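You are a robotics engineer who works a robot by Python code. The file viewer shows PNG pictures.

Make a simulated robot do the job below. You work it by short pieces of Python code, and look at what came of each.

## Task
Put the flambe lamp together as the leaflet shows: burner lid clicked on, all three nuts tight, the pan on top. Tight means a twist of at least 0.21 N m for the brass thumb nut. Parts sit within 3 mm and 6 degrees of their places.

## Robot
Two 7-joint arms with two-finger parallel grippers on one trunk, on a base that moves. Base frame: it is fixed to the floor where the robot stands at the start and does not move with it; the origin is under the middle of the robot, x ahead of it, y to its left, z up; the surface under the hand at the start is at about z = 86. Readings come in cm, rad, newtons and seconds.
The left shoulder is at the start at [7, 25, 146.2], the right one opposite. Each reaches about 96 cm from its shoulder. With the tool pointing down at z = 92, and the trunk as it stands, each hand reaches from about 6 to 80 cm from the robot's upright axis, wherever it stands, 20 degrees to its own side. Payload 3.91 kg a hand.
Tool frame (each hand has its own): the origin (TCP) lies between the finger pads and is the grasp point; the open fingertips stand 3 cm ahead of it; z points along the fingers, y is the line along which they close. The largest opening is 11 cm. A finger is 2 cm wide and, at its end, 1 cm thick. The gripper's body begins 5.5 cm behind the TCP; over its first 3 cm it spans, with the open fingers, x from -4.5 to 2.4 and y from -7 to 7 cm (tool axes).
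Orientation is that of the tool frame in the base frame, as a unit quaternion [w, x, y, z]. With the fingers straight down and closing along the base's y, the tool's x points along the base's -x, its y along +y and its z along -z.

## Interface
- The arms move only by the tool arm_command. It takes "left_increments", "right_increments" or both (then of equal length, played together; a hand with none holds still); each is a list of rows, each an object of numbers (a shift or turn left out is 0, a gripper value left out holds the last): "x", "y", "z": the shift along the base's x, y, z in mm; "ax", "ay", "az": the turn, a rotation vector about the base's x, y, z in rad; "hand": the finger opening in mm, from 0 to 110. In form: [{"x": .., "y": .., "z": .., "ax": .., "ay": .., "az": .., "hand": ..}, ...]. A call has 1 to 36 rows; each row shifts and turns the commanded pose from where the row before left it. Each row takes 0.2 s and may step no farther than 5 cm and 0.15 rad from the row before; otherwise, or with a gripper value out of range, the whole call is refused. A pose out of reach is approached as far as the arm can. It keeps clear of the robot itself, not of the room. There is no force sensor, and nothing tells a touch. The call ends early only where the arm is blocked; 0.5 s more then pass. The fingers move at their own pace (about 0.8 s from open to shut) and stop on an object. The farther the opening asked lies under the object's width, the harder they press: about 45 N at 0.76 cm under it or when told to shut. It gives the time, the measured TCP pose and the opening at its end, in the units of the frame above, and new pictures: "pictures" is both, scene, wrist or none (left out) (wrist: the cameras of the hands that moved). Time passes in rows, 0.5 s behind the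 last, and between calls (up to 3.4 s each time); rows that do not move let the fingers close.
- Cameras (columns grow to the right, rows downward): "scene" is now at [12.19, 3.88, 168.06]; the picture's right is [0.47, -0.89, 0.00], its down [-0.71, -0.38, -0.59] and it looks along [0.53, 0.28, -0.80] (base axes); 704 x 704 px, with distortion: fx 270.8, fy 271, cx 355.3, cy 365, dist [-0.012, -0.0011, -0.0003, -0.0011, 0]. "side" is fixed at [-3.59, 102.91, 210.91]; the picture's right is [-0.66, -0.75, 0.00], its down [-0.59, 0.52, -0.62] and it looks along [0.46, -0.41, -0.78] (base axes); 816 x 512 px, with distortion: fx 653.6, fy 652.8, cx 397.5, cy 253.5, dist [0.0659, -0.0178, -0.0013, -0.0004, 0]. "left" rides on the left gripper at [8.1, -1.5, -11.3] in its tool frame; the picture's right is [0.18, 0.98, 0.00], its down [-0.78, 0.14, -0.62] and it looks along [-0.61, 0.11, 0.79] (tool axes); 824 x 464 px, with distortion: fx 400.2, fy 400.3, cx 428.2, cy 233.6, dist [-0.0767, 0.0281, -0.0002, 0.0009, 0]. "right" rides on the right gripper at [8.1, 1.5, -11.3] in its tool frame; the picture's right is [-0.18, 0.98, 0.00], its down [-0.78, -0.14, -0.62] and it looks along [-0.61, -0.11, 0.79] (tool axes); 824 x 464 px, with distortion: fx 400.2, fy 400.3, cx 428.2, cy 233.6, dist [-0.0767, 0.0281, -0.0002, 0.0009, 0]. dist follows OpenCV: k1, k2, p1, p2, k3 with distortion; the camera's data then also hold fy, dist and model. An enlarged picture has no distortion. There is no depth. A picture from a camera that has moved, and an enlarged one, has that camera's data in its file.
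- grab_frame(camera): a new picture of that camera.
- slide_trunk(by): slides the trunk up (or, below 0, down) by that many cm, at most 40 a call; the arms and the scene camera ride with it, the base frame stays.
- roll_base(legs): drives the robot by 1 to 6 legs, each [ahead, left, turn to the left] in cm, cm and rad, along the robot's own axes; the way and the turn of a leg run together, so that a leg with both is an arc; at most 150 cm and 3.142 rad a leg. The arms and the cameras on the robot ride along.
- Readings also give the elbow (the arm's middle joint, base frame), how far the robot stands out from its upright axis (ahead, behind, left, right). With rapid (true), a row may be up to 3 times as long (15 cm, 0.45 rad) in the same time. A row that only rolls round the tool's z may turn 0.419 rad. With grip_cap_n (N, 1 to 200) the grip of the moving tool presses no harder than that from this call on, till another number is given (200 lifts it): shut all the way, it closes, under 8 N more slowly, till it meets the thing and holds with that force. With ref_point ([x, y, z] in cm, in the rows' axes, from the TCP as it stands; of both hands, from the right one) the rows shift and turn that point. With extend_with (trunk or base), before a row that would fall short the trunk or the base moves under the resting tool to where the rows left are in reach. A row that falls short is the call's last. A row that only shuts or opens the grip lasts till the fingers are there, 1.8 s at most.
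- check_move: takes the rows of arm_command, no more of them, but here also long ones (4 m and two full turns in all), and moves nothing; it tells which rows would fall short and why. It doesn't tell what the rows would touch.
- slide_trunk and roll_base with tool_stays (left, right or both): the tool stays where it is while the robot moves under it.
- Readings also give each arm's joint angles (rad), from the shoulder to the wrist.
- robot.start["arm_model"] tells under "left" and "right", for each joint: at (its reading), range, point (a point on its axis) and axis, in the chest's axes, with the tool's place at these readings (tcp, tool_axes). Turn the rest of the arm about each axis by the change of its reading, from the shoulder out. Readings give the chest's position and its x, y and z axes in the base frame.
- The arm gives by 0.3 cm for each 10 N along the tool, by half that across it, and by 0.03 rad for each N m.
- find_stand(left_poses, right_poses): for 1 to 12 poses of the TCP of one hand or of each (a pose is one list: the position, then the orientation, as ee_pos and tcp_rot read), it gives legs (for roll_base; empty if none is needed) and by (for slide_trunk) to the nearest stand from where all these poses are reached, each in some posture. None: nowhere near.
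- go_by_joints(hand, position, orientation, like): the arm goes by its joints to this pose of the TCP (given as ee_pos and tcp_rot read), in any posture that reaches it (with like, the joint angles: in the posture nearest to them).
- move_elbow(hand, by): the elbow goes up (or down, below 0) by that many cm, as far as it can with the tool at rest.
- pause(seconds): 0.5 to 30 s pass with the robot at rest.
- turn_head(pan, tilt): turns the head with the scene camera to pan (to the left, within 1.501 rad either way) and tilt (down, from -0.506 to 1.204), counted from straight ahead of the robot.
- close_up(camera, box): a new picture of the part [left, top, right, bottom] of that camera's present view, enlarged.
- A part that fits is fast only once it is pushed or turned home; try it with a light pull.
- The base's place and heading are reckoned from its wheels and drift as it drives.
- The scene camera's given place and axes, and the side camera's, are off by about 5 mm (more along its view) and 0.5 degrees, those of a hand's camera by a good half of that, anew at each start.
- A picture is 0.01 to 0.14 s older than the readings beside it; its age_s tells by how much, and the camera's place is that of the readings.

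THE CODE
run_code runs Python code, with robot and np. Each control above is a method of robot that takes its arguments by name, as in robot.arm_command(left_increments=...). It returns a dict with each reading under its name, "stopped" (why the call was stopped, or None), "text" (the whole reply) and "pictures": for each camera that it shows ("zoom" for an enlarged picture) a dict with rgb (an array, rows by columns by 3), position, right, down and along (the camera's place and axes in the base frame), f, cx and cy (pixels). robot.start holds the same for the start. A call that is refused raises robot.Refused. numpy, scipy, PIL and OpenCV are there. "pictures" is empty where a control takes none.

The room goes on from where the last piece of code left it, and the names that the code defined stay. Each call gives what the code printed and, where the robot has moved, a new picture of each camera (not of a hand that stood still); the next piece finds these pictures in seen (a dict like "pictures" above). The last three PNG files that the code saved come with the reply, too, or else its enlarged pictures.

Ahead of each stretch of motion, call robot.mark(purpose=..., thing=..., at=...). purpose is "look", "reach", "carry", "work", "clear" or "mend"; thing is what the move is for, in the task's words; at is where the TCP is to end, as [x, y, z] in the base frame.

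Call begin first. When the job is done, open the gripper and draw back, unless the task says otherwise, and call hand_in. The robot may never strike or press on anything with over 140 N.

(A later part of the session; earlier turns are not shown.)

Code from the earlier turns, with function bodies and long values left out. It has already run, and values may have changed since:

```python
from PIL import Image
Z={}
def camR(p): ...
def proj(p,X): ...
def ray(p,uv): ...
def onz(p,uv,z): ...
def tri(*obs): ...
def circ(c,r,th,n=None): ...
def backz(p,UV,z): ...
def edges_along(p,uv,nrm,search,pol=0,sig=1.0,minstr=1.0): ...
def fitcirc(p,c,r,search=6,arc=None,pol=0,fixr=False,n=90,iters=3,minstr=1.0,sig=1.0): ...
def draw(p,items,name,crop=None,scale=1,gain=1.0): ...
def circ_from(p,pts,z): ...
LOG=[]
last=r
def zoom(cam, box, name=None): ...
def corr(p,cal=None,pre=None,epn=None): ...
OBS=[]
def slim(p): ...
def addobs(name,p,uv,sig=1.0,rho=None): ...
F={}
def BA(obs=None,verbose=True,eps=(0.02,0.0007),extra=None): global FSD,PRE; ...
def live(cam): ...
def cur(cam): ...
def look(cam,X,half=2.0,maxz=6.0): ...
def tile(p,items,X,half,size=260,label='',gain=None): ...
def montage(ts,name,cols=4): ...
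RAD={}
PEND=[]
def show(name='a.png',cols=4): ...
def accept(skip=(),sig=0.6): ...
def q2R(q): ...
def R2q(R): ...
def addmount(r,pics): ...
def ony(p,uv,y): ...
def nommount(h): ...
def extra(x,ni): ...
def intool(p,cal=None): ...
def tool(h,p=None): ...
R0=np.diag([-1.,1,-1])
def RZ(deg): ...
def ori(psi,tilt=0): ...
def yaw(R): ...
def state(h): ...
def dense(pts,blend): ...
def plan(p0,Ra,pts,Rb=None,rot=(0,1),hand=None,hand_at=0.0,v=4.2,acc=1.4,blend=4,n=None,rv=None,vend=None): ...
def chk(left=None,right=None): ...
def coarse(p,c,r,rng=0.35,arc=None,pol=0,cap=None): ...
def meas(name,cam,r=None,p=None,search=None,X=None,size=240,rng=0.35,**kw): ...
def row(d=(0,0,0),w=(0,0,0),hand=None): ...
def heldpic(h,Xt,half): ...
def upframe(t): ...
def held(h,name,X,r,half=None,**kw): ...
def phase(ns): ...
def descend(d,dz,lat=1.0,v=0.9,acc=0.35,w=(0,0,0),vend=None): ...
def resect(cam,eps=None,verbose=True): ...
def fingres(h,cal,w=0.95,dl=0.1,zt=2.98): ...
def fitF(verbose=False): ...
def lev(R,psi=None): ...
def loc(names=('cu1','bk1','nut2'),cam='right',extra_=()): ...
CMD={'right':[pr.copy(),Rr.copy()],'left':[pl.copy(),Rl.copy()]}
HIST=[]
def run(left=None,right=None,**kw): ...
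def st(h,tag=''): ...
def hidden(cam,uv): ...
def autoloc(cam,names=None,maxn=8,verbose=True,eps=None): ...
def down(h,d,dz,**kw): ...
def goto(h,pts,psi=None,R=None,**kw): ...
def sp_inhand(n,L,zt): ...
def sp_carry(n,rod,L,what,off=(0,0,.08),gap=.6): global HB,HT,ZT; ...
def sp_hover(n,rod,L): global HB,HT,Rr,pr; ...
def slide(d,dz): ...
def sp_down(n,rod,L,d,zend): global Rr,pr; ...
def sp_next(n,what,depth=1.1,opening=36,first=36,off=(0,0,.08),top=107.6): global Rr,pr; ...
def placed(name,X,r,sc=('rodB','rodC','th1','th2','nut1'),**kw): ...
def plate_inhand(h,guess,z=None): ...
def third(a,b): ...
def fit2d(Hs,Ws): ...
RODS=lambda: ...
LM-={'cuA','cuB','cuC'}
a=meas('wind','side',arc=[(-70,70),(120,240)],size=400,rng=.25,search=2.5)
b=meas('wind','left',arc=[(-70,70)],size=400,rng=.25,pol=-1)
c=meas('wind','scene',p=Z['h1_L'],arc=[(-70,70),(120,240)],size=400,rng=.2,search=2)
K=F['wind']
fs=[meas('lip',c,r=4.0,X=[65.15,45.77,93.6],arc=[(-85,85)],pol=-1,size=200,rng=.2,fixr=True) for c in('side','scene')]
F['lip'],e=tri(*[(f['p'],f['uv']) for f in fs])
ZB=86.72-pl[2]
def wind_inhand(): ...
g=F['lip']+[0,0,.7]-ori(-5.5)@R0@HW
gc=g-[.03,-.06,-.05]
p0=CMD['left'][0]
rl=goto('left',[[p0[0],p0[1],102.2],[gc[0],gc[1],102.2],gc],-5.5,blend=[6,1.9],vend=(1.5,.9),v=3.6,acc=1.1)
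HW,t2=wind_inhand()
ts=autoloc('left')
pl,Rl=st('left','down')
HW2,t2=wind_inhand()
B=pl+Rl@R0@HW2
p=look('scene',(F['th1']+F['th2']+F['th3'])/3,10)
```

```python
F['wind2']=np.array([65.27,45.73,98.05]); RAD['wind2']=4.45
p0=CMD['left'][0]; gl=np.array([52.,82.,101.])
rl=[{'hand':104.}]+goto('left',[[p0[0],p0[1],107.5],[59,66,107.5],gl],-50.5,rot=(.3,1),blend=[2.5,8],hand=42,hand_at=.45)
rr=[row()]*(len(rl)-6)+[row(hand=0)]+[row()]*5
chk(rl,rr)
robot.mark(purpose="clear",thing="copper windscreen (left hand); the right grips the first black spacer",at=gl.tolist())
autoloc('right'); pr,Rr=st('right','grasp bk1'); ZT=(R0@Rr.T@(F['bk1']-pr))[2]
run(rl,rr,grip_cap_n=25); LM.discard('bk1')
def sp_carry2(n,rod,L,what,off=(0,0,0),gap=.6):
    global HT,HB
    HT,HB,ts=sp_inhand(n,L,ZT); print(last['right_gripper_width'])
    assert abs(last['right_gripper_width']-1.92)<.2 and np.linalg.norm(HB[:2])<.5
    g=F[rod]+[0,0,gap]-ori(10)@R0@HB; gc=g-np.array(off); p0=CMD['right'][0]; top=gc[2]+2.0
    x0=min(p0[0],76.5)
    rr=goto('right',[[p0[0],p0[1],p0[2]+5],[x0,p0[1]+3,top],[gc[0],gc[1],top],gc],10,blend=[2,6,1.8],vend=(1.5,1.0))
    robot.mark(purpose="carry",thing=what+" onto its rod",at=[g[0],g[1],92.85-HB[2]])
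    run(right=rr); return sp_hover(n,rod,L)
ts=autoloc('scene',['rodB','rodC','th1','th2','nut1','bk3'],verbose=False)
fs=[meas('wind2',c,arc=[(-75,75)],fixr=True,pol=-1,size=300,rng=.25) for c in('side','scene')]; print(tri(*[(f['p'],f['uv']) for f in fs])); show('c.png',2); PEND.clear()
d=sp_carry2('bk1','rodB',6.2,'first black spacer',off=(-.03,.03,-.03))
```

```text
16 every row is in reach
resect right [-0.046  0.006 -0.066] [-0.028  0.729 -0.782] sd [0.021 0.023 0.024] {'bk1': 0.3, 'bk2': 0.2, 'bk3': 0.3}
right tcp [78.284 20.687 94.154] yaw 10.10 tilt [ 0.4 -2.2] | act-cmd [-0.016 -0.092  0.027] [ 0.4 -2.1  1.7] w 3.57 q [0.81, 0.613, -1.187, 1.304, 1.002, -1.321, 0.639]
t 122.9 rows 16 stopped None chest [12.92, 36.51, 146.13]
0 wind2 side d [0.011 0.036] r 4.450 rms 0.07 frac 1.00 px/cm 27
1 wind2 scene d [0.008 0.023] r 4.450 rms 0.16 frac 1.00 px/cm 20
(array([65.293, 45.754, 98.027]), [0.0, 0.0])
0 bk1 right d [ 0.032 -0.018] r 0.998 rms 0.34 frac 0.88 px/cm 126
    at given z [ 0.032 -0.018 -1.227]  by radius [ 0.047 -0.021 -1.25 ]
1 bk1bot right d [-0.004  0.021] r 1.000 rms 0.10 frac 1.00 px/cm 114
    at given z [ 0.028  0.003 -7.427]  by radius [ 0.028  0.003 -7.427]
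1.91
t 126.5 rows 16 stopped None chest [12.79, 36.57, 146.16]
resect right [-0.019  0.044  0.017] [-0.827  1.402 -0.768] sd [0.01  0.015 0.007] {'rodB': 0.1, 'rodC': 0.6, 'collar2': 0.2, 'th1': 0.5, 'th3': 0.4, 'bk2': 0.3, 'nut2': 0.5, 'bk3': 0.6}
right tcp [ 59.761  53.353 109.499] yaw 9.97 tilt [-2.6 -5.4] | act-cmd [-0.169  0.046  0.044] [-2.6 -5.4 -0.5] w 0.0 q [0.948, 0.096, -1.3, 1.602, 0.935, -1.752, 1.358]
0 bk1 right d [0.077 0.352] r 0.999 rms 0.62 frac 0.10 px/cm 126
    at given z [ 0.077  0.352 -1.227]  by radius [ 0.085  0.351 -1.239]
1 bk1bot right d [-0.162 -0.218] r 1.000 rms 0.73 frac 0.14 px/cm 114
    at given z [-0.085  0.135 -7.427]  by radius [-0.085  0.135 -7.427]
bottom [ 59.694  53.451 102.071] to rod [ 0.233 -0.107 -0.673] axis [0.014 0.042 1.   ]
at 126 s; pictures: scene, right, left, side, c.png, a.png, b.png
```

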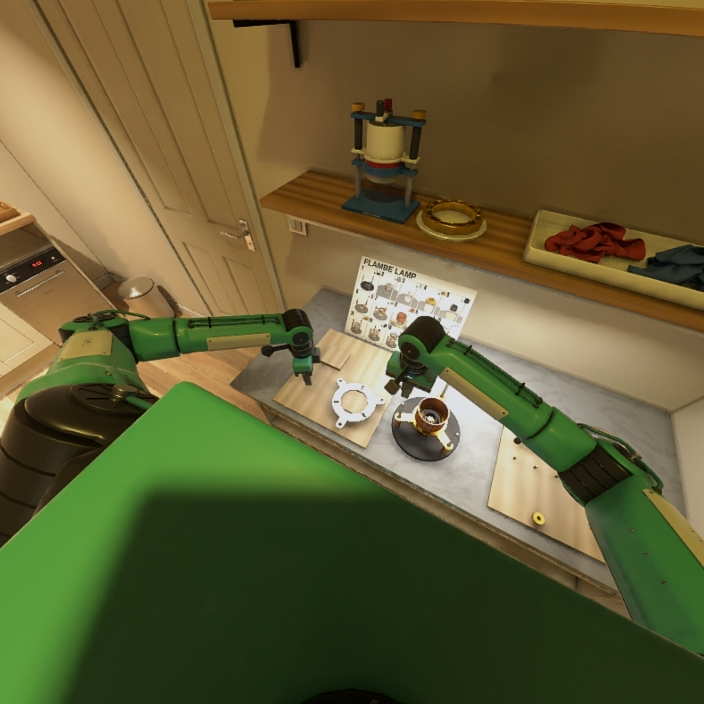

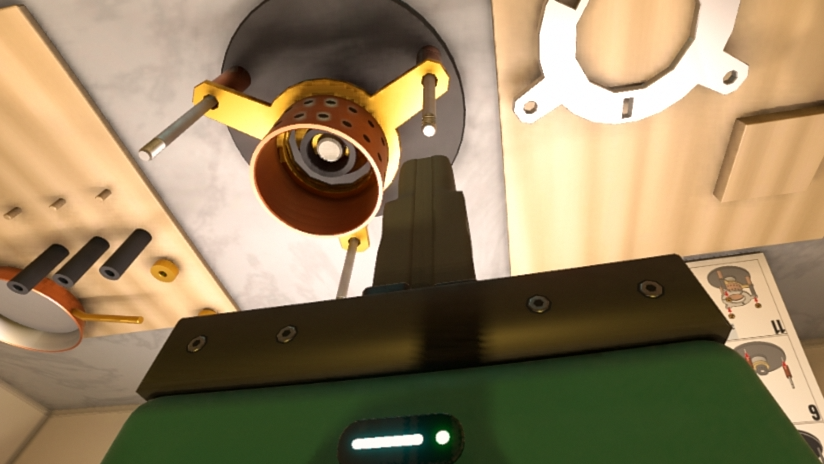

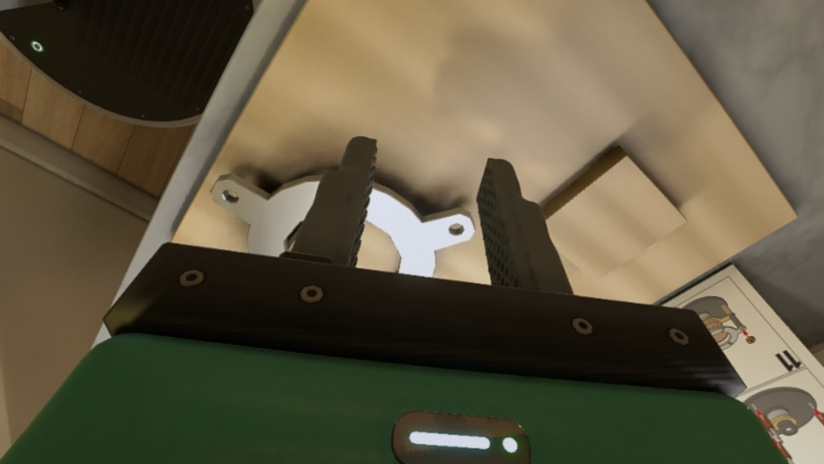

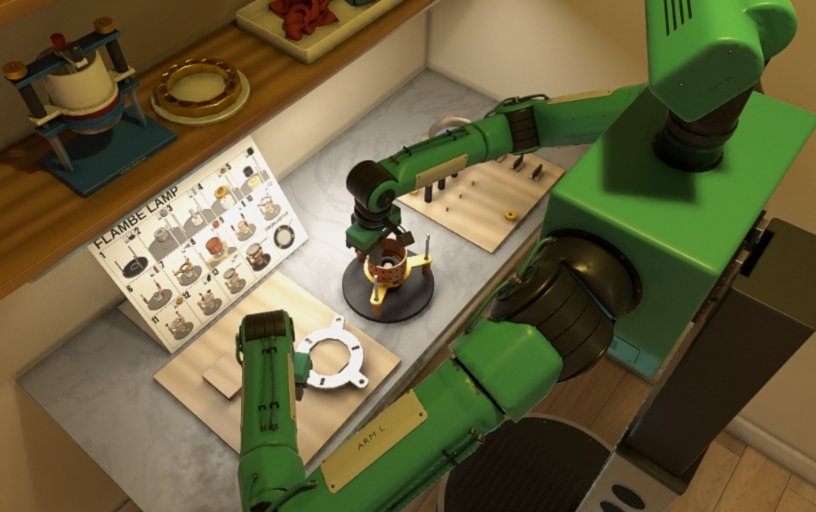

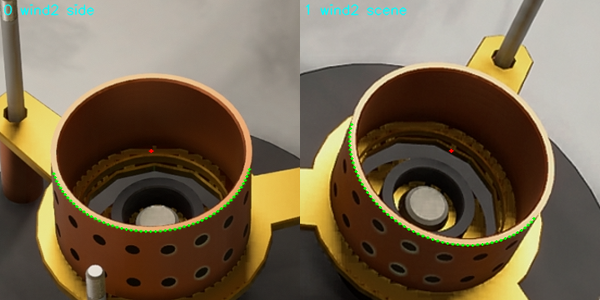

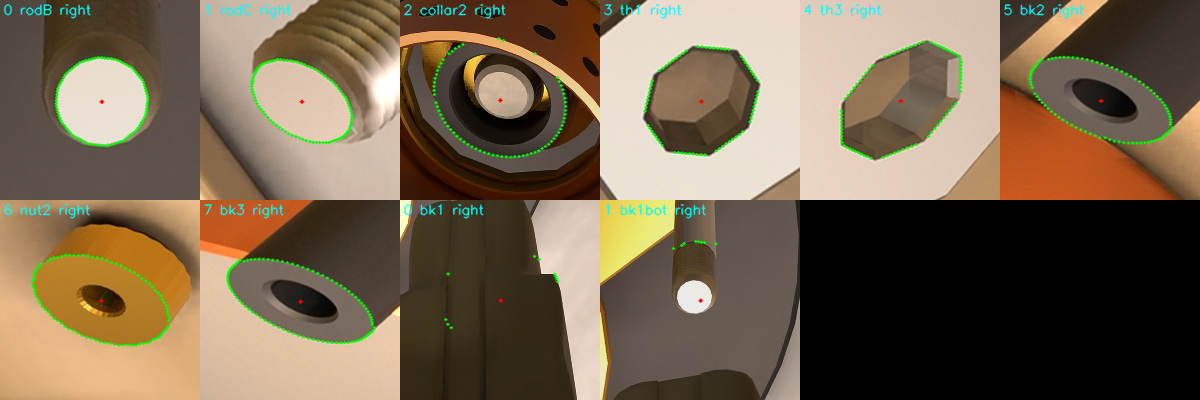

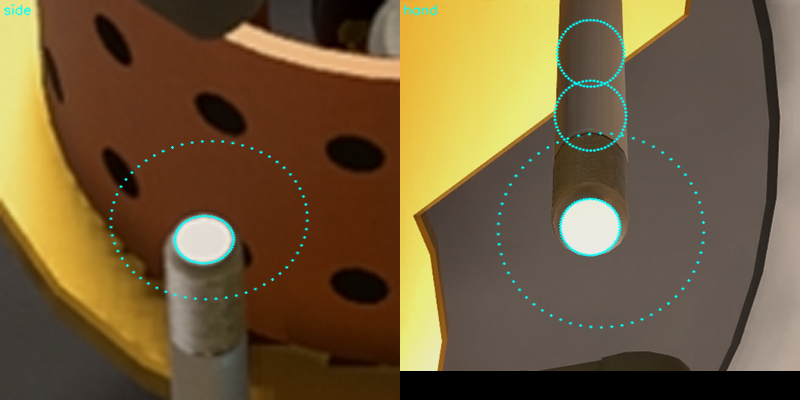

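```python
for n in('bk1','bk2','nut2','nut3'): meas(n,'right',size=300)
meas('bk1bot','right',r=1.0,X=F['bk1']-[0,0,6.2],arc=[(-75,75)],fixr=True,size=300)
meas('bk2bot','right',r=1.0,X=F['bk2']-[0,0,6.2],arc=[(-75,75)],fixr=True,size=300)
show('a.png',3); PEND.clear()
p=look('right',F['cu1']-[0,0,4.2],1.5); Image.fromarray(p['rgb']).save('b.png'); Z['peg']=p
print(LOG[-2]['text'][:400])
```

```text
0 bk1 right d [-0.008 -0.008] r 0.999 rms 0.20 frac 0.98 px/cm 43
1 bk2 right d [ 0.002 -0.004] r 1.002 rms 0.26 frac 0.98 px/cm 40
2 nut2 right d [ 0.005 -0.004] r 1.400 rms 0.34 frac 0.98 px/cm 40
3 nut3 right d [0.204 0.377] r 1.787 rms 0.53 frac 0.17 px/cm 37
4 bk1bot right d [ 0.002 -0.016] r 1.000 rms 0.07 frac 1.00 px/cm 40
5 bk2bot right d [ 0.007 -0.005] r 1.000 rms 0.07 frac 1.00 px/cm 37
time: 122.9
left_ee_pos: [51.99, 82.14, 100.93]
left_tcp_rot: [0.002, 0.426, 0.905, -0.001]
left_gripper_width: 4.25
left_joint angles: [0.581, 1.115, -1.058, 1.869, 1.068, -1.3, -0.342]
left_elbow: [20.18, 98.51, 130.81]
right_ee_pos: [78.21, 20.77, 94.24]
right_tcp_rot: [-0.001, -0.087, 0.996, 0.0]
right_gripper_width: 1.91
right_joint angles: [0.812, 0.611, -1.185, 1.3, 1.005, -1.325, 0.637]
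ri
at 126 s; pictures: a.png, b.png
```

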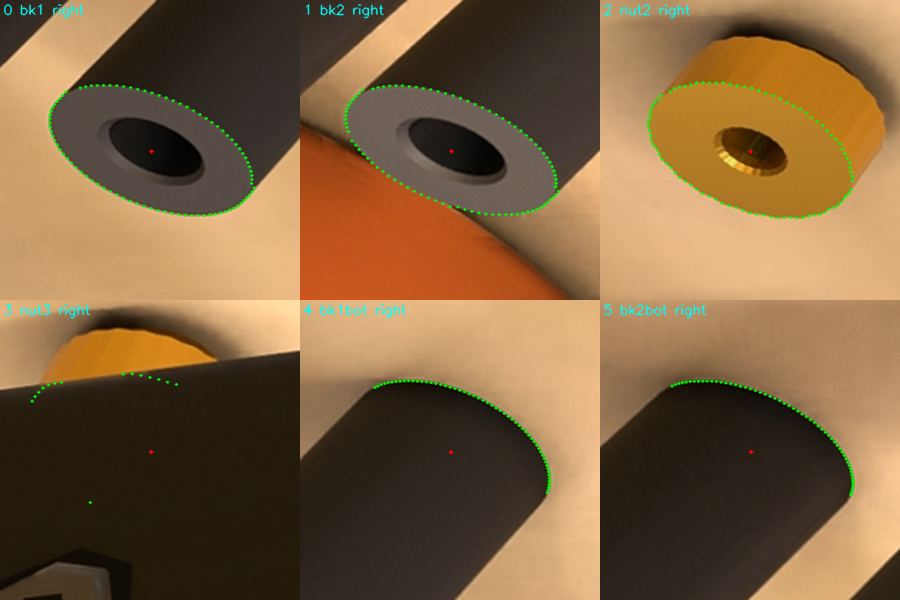

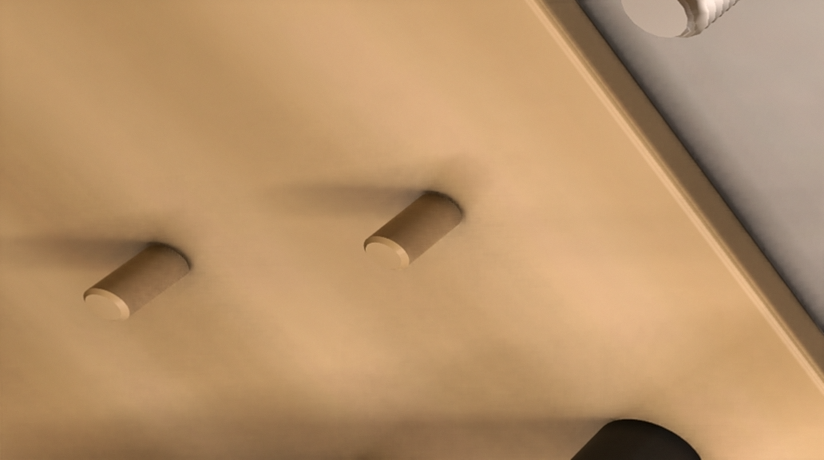

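```python
LM.add('bk1')
K=F['bk1']; g=np.array([K[0],K[1],K[2]-1.6+3])-[-.04,-.06,.03]; p0=CMD['right'][0]
rr=goto('right',[[g[0]-2,g[1]+6,108],[g[0],g[1],g[2]+6],g],10,blend=[8,4],vend=(2,1.2),hand=36,hand_at=0)
robot.mark(purpose="mend",thing="first black spacer, which stayed on its peg",at=g.tolist())
run(right=rr)
ts=autoloc('right'); pr,Rr=st('right','grasp bk1'); print('in hand',R0@Rr.T@(K-pr))
```

```text
t 129.7 rows 15 stopped None chest [12.97, 36.4, 146.07]
resect right [ 0.042  0.111 -0.059] [ 0.675  0.056 -1.036] sd [0.021 0.023 0.025] {'bk1': 0.7, 'bk2': 0.4, 'bk3': 0.3}
right tcp [78.366 20.914 94.528] yaw 10.08 tilt [-1.2 -2.6] | act-cmd [0.026 0.075 0.231] [-1.2 -2.6  1.4] w 3.59 q [0.827, 0.616, -1.206, 1.304, 1.018, -1.319, 0.646]
in hand [-0.093 -0.118 -1.601]
at 130 s; pictures: scene, right, side, 589_zoom.png, 590_zoom.png, 591_zoom.png
```

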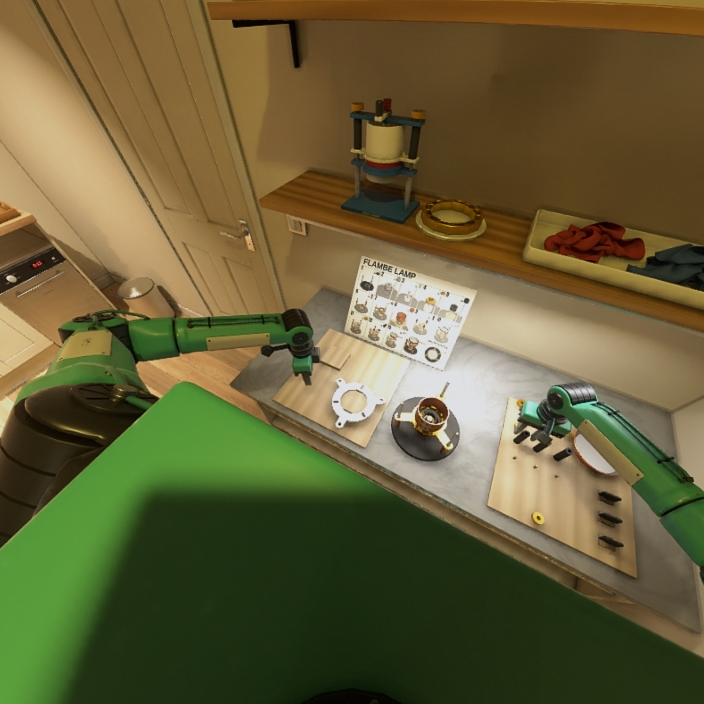

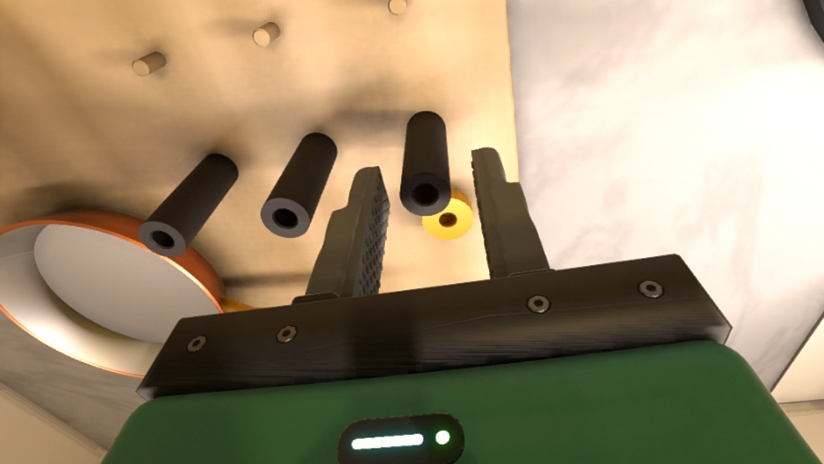

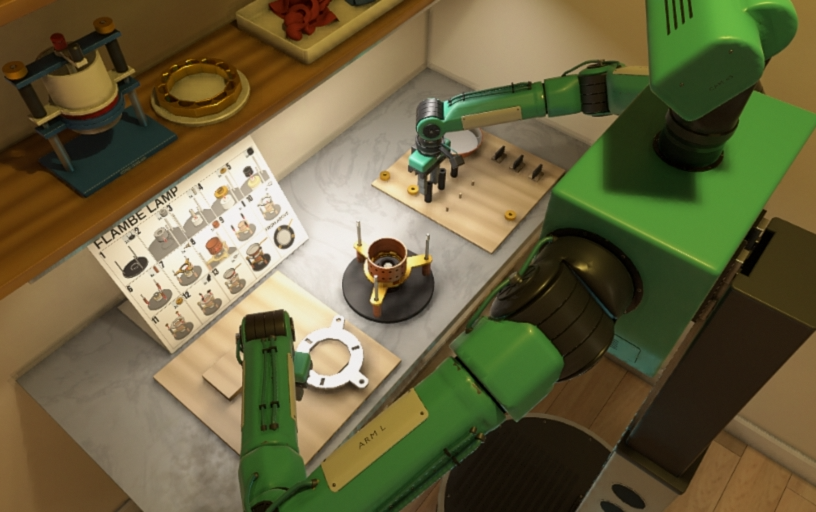

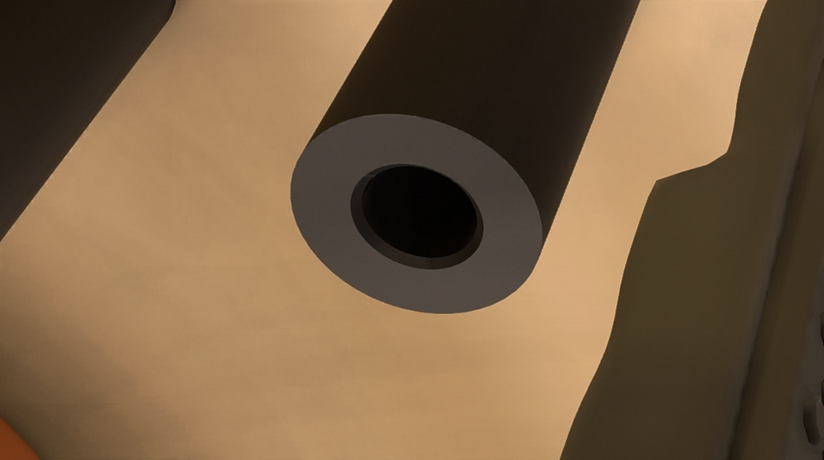

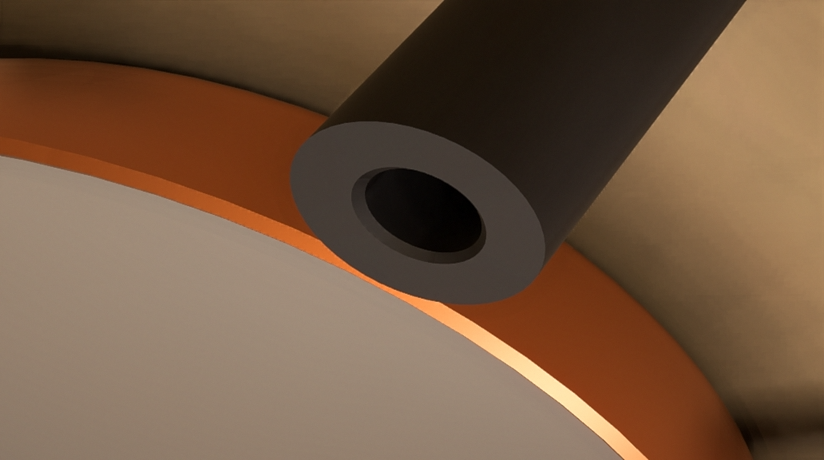

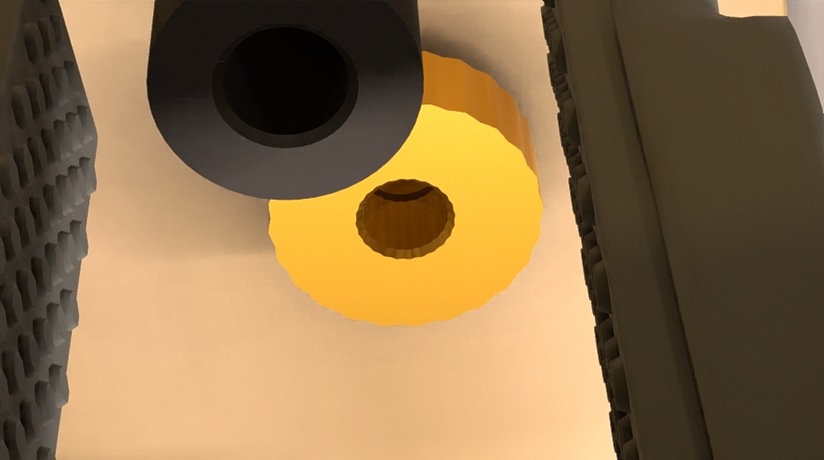

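```python
e=R0@Rr.T@(F['bk1']-pr); ZT=e[2]
robot.mark(purpose="mend",thing="first black spacer off its peg",at=(pr+[0,0,3.6]).tolist())
run(right=[row(Rr@R0@np.array([0,e[1]*.9,0])),{'hand':0}]+[row([0,0,z]) for z in(.2,.45,.65,.8,.8,.7)],grip_cap_n=30); LM.discard('bk1')
pr,Rr=st('right','lifted')
def sp_carry2(n,rod,L,what,off=(0,0,0),gap=.6,slow=True):
    global HT,HB
    HT,HB,ts=sp_inhand(n,L,ZT); print(last['right_gripper_width']); montage(ts,'c.png',2)
    assert abs(last['right_gripper_width']-1.92)<.2 and np.linalg.norm(HB[:2])<.5
    g=F[rod]+[0,0,gap]-ori(10)@R0@HB; gc=g-np.array(off); p0=CMD['right'][0].copy(); top=gc[2]+2.0
    pre=[row([0,0,z]) for z in(.2,.45,.7,.95,1.2)] if slow else []; p0[2]+=sum(r['z'] for r in pre)/10
    rr=pre+plan(p0,CMD['right'][1],[[p0[0],p0[1],top],[gc[0],gc[1],top],gc],ori(10),blend=[9,1.8],vend=(1.5,1.0),acc=1.4 if not slow else 1.8)
    robot.mark(purpose="carry",thing=what+" onto its rod",at=[g[0],g[1],92.85-HB[2]])
    run(right=rr); assert last['right_gripper_width']>1.5; return sp_hover(n,rod,L)
d=sp_carry2('bk1','rodB',6.2,'first black spacer',off=(-.08,.04,0),slow=False)
```

```text
t 132.7 rows 8 stopped None chest [12.96, 36.39, 146.07]
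right tcp [78.328 20.668 97.966] yaw 10.07 tilt [ 0.2 -5.5] | act-cmd [-0.03  -0.067  0.069] [ 0.2 -5.5  1.2] w 0.08 q [0.852, 0.653, -1.185, 1.384, 1.033, -1.381, 0.67]
0 bk1 right d [0.063 0.332] r 0.975 rms 0.65 frac 0.23 px/cm 126
    at given z [ 0.063  0.332 -1.601]  by radius [ 0.279  0.302 -1.941]
1 bk1bot right d [-0.07  -0.224] r 1.000 rms 0.42 frac 0.12 px/cm 110
    at given z [-0.007  0.107 -7.801]  by radius [-0.007  0.107 -7.801]
0.08
Traceback (most recent call last):
  File "code68", line 15, in <module>
    d=sp_carry2('bk1','rodB',6.2,'first black spacer',off=(-.08,.04,0),slow=False)
  File "code68", line 9, in sp_carry2
    assert abs(last['right_gripper_width']-1.92)<.2 and np.linalg.norm(HB[:2])<.5
           ^^^^^^^^^^^^^^^^^^^^^^^^^^^^^^^^^^^^^^^^^^^^^^^^^^^^^^^^^^^^^^^^^^^^^^
AssertionError
at 133 s; pictures: scene, right, side, c.png
```

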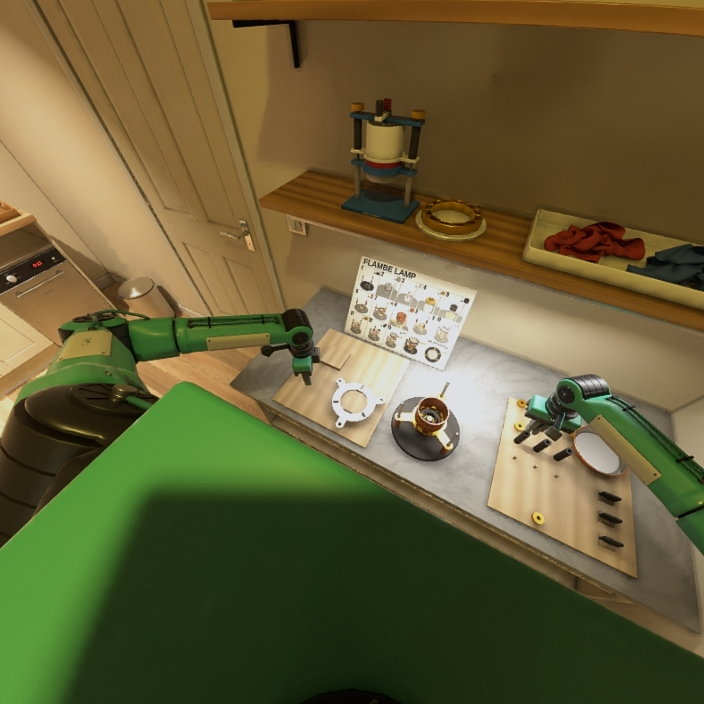

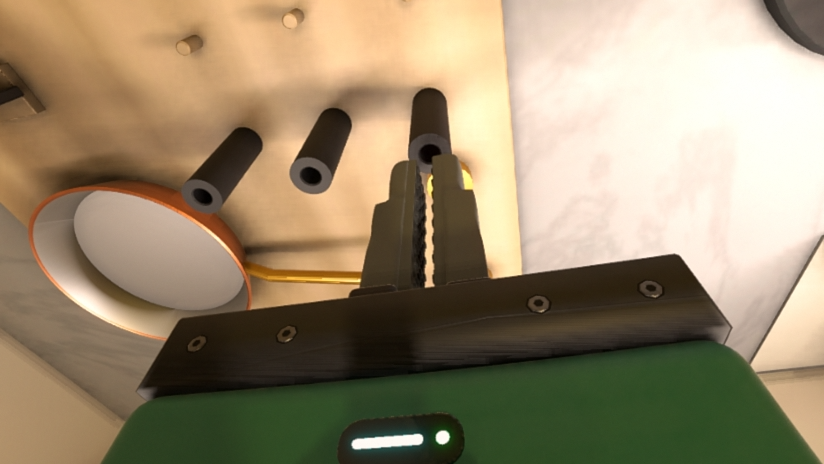

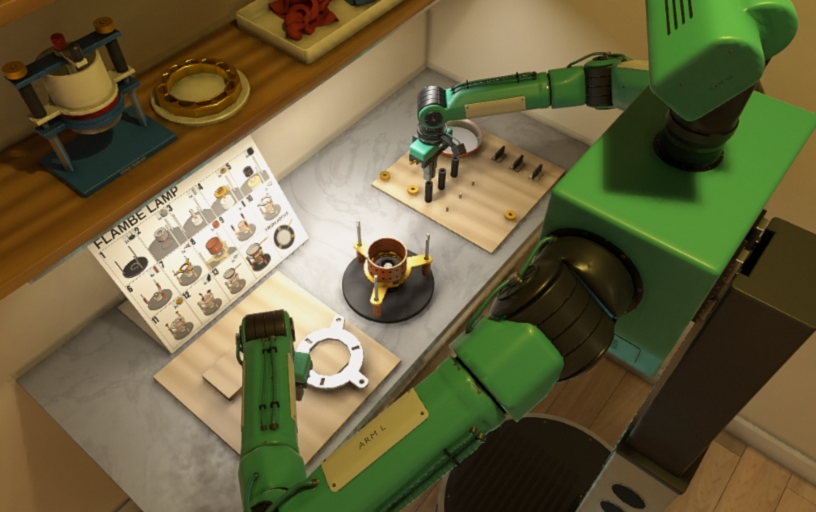

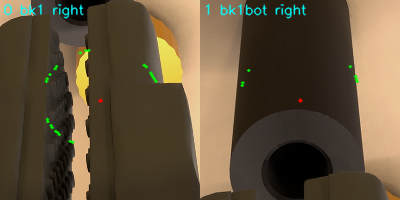

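```python
PEND.clear()
ts=autoloc('right',['bk2','bk3']); pr,Rr=st('right','after slip'); print('bk1 in hand',R0@Rr.T@(F['bk1']-pr))
meas('bk1','right',arc=[(-90,90)],fixr=True,size=300)
for n in('bk1','bk2','bk3'): meas(n+'bot','right',r=1.0,X=F[n]-[0,0,6.2],arc=[(-75,75)],fixr=True,size=300)
meas('bore','right',r=.43,X=F['bk2']-[0,0,.1],size=300,rng=.05,minstr=.2)
a=meas('pegbot','right',r=.42,X=F['cu2']-[0,0,5.0],arc=[(-80,80)],size=300,rng=.1,minstr=.2)
for z in(1.2,1.6,2.0): meas('pegtop','right',r=.33,X=F['cu2']-[0,0,5.0-z],size=300,rng=.5,minstr=.2)
show('a.png',5); PEND.clear()
p=look('right',F['cu2']-[0,0,4.2],1.5); Image.fromarray(p['rgb']).save('b.png')
p=look('right',F['bk2'],1.2); Image.fromarray(np.clip(p['rgb']*3.,0,255).astype(np.uint8)).save('c.png')
```

```text
resect right [-0.012  0.004  0.042] [ 0.005 -0.18  -0.452] sd [0.028 0.029 0.042] {'bk2': 0.5, 'bk3': 0.4}
right tcp [78.357 20.659 97.936] yaw 10.06 tilt [ 0.7 -5.5] | act-cmd [-0.001 -0.076  0.039] [ 0.7 -5.5  1. ] w 0.08 q [0.852, 0.653, -1.185, 1.384, 1.033, -1.381, 0.67]
bk1 in hand [-0.064  0.131 -5.009]
0 bk1 right d [-0.017 -0.075] r 1.000 rms 0.25 frac 0.93 px/cm 122
1 bk1bot right d [-0.023 -0.067] r 1.000 rms 0.08 frac 1.00 px/cm 95
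2 bk2bot right d [-0.009  0.013] r 1.000 rms 0.07 frac 1.00 px/cm 90
3 bk3bot right d [-0.009  0.012] r 1.000 rms 0.05 frac 1.00 px/cm 83
4 bore right d [ 0.015 -0.01 ] r 0.459 rms 0.10 frac 1.00 px/cm 117
5 pegbot right d [ 0.03 -0.06] r 0.422 rms 0.66 frac 0.70 px/cm 92
6 pegtop right d [ 0.031 -0.073] r 0.341 rms 0.57 frac 0.68 px/cm 96
7 pegtop right d [-0.047  0.049] r 0.337 rms 0.57 frac 0.76 px/cm 98
8 pegtop right d [-0.115  0.176] r 0.330 rms 0.64 frac 0.76 px/cm 99
at 133 s; pictures: a.png, b.png, c.png
```

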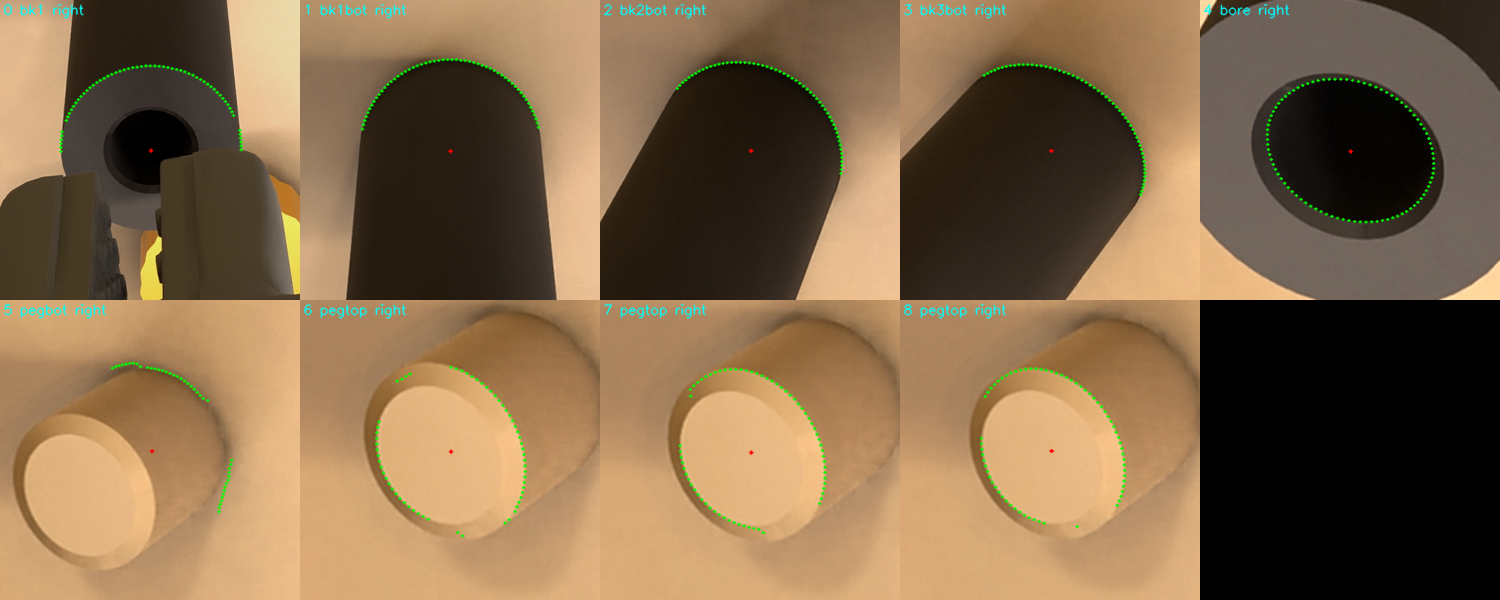

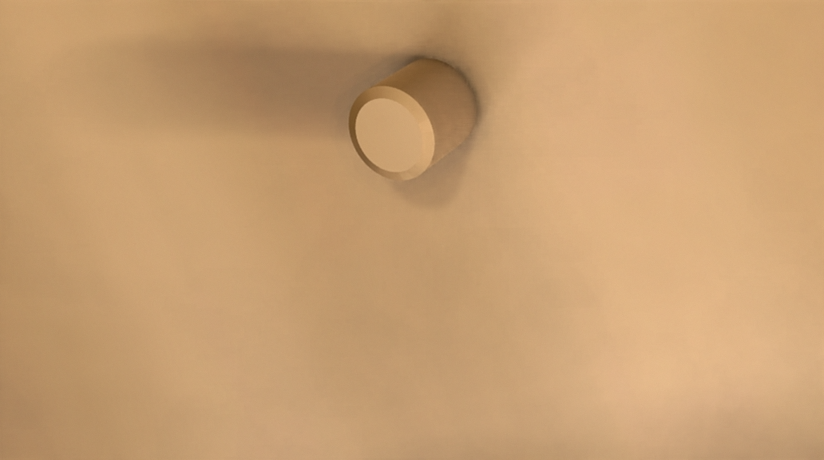

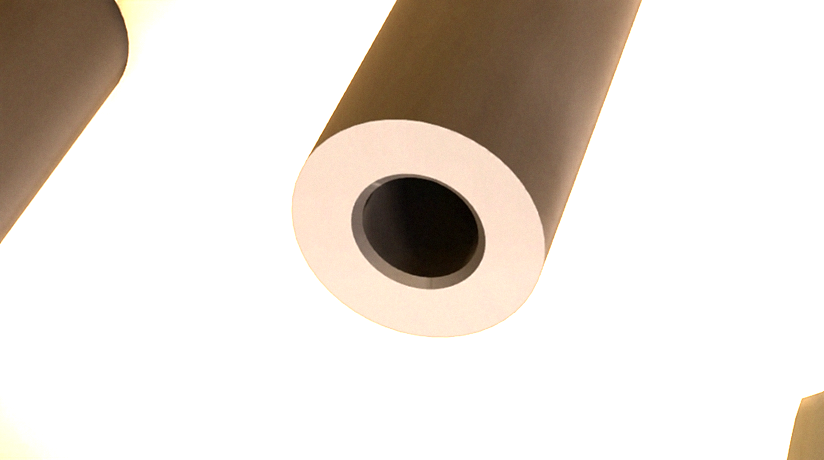

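```python
print(seen['right']['age_s'], seen['side']['age_s'], seen['scene']['age_s'])
for l in LOG[-12:]: print(l['time'],l['right_gripper_width'],l['right_ee_pos'],l['chest position'])
print(LOG[-1]['text'])
for h in HIST:
    if h[0]=='right': print(h[1],h[2],h[3],h[4],h[5].round(1))
```

```text
0.091 0.086 0.097
99.2 3.57 [78.12, 20.86, 94.18] [12.91, 36.33, 146.12]
104.3 3.57 [78.22, 20.71, 94.24] [13.01, 36.29, 146.08]
106.0 3.57 [78.21, 20.69, 94.25] [12.98, 36.27, 146.08]
108.5 3.57 [78.23, 20.71, 94.25] [13.0, 36.28, 146.04]
112.6 3.57 [78.21, 20.76, 94.27] [13.12, 36.33, 146.04]
113.8 3.57 [78.22, 20.74, 94.27] [12.96, 36.37, 145.91]
117.0 3.57 [78.22, 20.71, 94.25] [13.07, 36.16, 146.06]
118.5 3.57 [78.2, 20.68, 94.25] [13.02, 36.13, 146.07]
122.9 1.91 [78.21, 20.77, 94.24] [12.92, 36.51, 146.13]
126.5 0.0 [59.68, 53.37, 109.53] [12.79, 36.57, 146.16]
129.7 3.59 [78.37, 20.92, 94.52] [12.97, 36.4, 146.07]
132.7 0.08 [78.26, 20.78, 97.96] [12.96, 36.39, 146.07]
time: 132.7
left_ee_pos: [51.99, 82.14, 100.93]
left_tcp_rot: [0.002, 0.425, 0.905, -0.001]
left_gripper_width: 4.25
left_joint angles: [0.583, 1.117, -1.058, 1.869, 1.07, -1.302, -0.342]
left_elbow: [20.41, 98.63, 130.82]
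right_ee_pos: [78.26, 20.78, 97.96]
right_tcp_rot: [0.003, -0.087, 0.996, 0.0]
right_gripper_width: 0.08
right_joint angles: [0.852, 0.653, -1.185, 1.384, 1.033, -1.381, 0.67]
right_elbow: [52.34, -5.18, 124.98]
right joints allow a turn about the tool's z of: [3.142, -3.665]
trunk travel left (down, up): [-89.6, 4.4]
robot x, y, heading: [12.64, 36.35, 0.175]
stands out: [67.6, 29.0, 68.4, 56.2]
chest position: [12.96, 36.39, 146.07]
chest axes: [[0.9849, 0.1729, -0.0035], [-0.1729, 0.9849, -0.0006], [0.0033, 0.0011, 1.0]]
head pan, tilt: [0.485, 0.932]
16 hover [65.269 45.549 96.468] [-0.033 -0.028  0.073] [ 1.7 -0.5  2.6]
17 down [65.269 45.699 94.918] [-0.132 -0.11   0.058] [ 2.4 -1.5  4.5]
18 grasp [72.396 19.671 93.637] [ 0.03  -0.005  0.111] [ 4.7 -2.8 -3.4]
20 hover rodB [ 60.015  53.395 108.929] [-0.003  0.047 -0.05 ] [0.2 1.  2.2]
21 down rodB [60.01  53.342 96.35 ] [-0.069  0.026 -0.07 ] [ 1.  -1.   2.1]
22 grasp cu2 [73.472 13.962 93.557] [-0.03  -0.072 -0.046] [1.8 1.5 3.3]
24 hover rodA [ 74.185  46.404 108.77 ] [-0.163 -0.037 -0.093] [ 2.7 -1.   3.2]
25 down rodA [74.307 46.413 96.393] [-0.168 -0.065 -0.04 ] [ 4.3 -1.   2.9]
26 grasp cu3 [74.546  8.255 93.739] [-0.068 -0.028  0.085] [ 3.1  0.4 -0.2]
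28 hover rodC [ 61.037  37.437 109.083] [-0.055  0.021  0.039] [-0.2 -3.9  0.9]
29 down rodC [61.037 37.437 96.261] [-0.114  0.007  0.007] [ 0.8 -5.7  2.2]
30 grasp bk1 [78.299 20.78  94.127] [-0.068 -0.082  0.024] [ 0.8 -3.9  2.1]
38 grasp bk1 [78.299 20.78  94.127] [-0.016 -0.092  0.027] [ 0.4 -2.1  1.7]
40 hover rodB [ 59.93   53.306 109.455] [-0.169  0.046  0.044] [-2.6 -5.4 -0.5]
41 grasp bk1 [78.339 20.84  94.297] [0.026 0.075 0.231] [-1.2 -2.6  1.4]
42 lifted [78.358 20.735 97.897] [-0.03  -0.067  0.069] [ 0.2 -5.5  1.2]
42 after slip [78.358 20.735 97.897] [-0.001 -0.076  0.039] [ 0.7 -5.5  1. ]
at 133 s; pictures: none, as the robot has not moved
```

```python
e=F['bk1']-pr
rr=[row(hand=34),row()]+descend([e[0]*.5,e[1]*.8,0],pr[2]-91.7,lat=1.0,v=1.6,acc=.6)
robot.mark(purpose="mend",thing="first black spacer, gripped lower",at=[F['bk1'][0],F['bk1'][1],91.7])
run(right=rr)
ts=autoloc('right',['bk2','bk3']); pr,Rr=st('right','grasp low'); e=R0@Rr.T@(F['bk1']-pr); print('peg in hand',e); ZT=e[2]
HT,HB,t2=sp_inhand('bk1',6.2,ZT); montage(ts+t2,'a.png',4)
```

```text
t 135.0 rows 9 stopped None chest [12.96, 36.4, 146.07]
resect right [ 0.061 -0.046 -0.011] [-0.256 -0.099 -0.164] sd [0.023 0.023 0.037] {'bk2': 0.3, 'bk3': 0.2}
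right tcp [78.254 20.856 91.669] yaw 10.10 tilt [ 0.4 -4.6] | act-cmd [-0.075  0.024  0.008] [ 0.4 -4.6  1.8] w 3.37 q [0.794, 0.585, -1.197, 1.241, 0.991, -1.276, 0.618]
peg in hand [ 0.037 -0.083  1.258]
0 bk1 right d [ 0.014 -0.169] r 0.997 rms 0.27 frac 0.97 px/cm 126
    at given z [ 0.014 -0.169  1.258]  by radius [ 0.042 -0.175  1.223]
1 bk1bot right d [-0.026  0.006] r 1.000 rms 0.10 frac 1.00 px/cm 123
    at given z [-0.012 -0.163 -4.942]  by radius [-0.012 -0.163 -4.942]
at 135 s; pictures: scene, right, side, a.png
```

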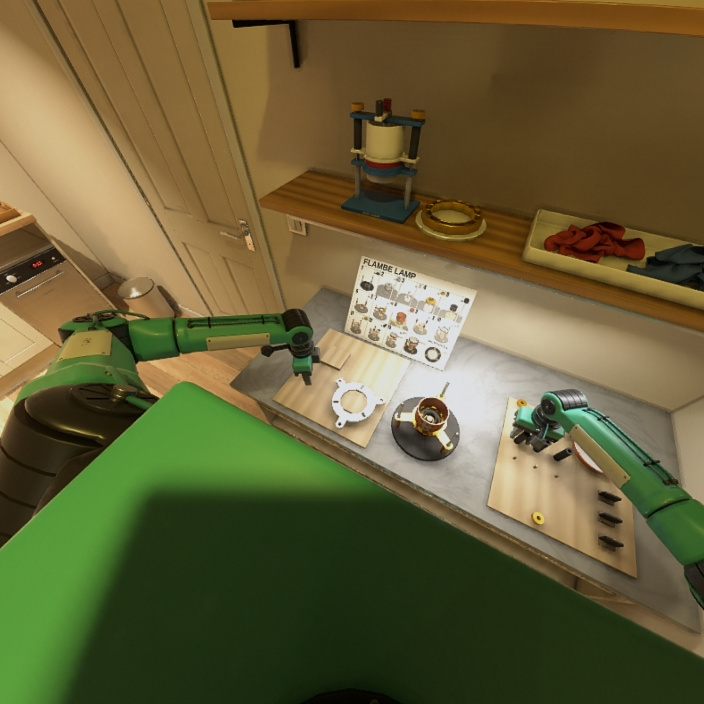

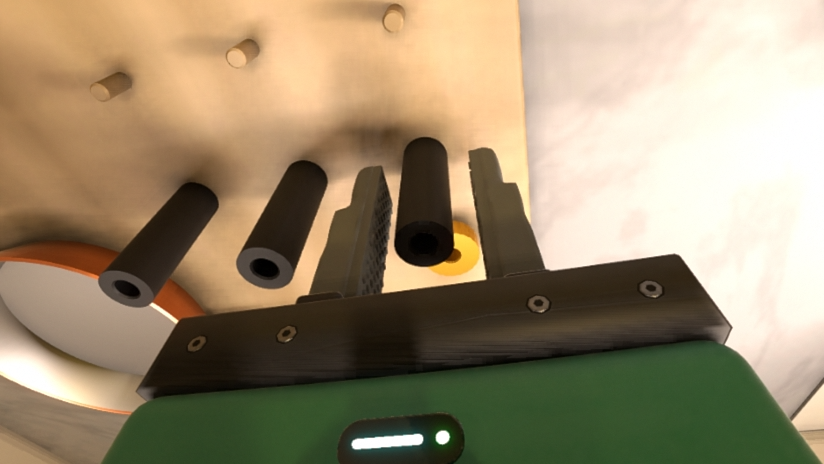

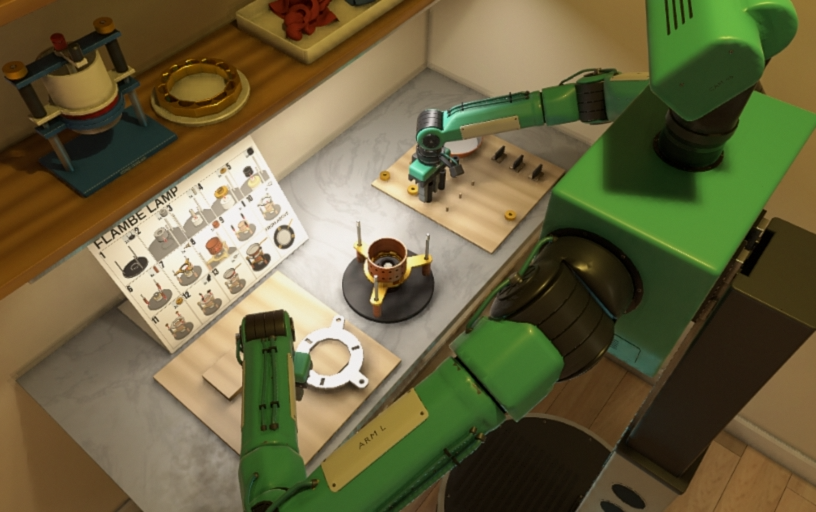

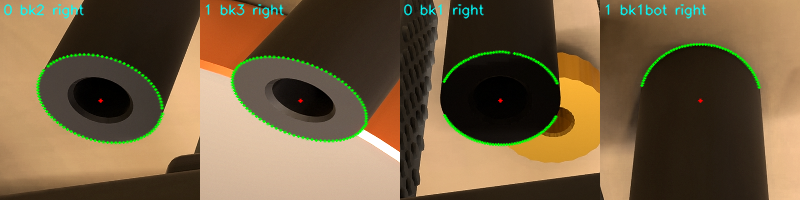

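```python
run(right=[{'hand':0}]+[row([0,0,z]) for z in(.15,.3,.3,.15)],grip_cap_n=200)
ts=autoloc('right',['bk2','bk3']); pr,Rr=st('right','lift .9'); e=R0@Rr.T@(F['bk1']-pr); print('peg/top0 in hand',e)
f=held('right','bk1',[0,0,ZT],1.0,arc=[(-70,70),(110,250)],size=200,rng=.7); fb=held('right','bk1bot',f['c_r']-[0,0,6.2],1.0,arc=[(-75,75)],fixr=True,size=200,rng=.4)
montage(ts+[t for _,_,t in PEND],'a.png',4); PEND.clear()
```

```text
t 136.6 rows 5 stopped None chest [12.94, 36.29, 146.14]
resect right [0.033 0.029 0.006] [ 0.281 -0.228  0.796] sd [0.023 0.024 0.038] {'bk2': 0.4, 'bk3': 0.5}
right tcp [78.265 20.742 92.568] yaw 10.02 tilt [-0.  -2.9] | act-cmd [-0.064 -0.09   0.007] [-0.  -2.8  0.4] w 1.81 q [0.81, 0.599, -1.213, 1.262, 1.007, -1.283, 0.63]
peg/top0 in hand [0.042 0.031 0.359]
0 bk1 right d [ 0.017 -0.026] r 1.001 rms 0.31 frac 0.86 px/cm 126
    at given z [ 0.017 -0.026  1.258]  by radius [ 0.012 -0.025  1.264]
1 bk1bot right d [-0.024  0.012] r 1.000 rms 0.09 frac 1.00 px/cm 123
    at given z [-0.012 -0.012 -4.936]  by radius [-0.012 -0.012 -4.936]
at 137 s; pictures: scene, right, side, a.png
```

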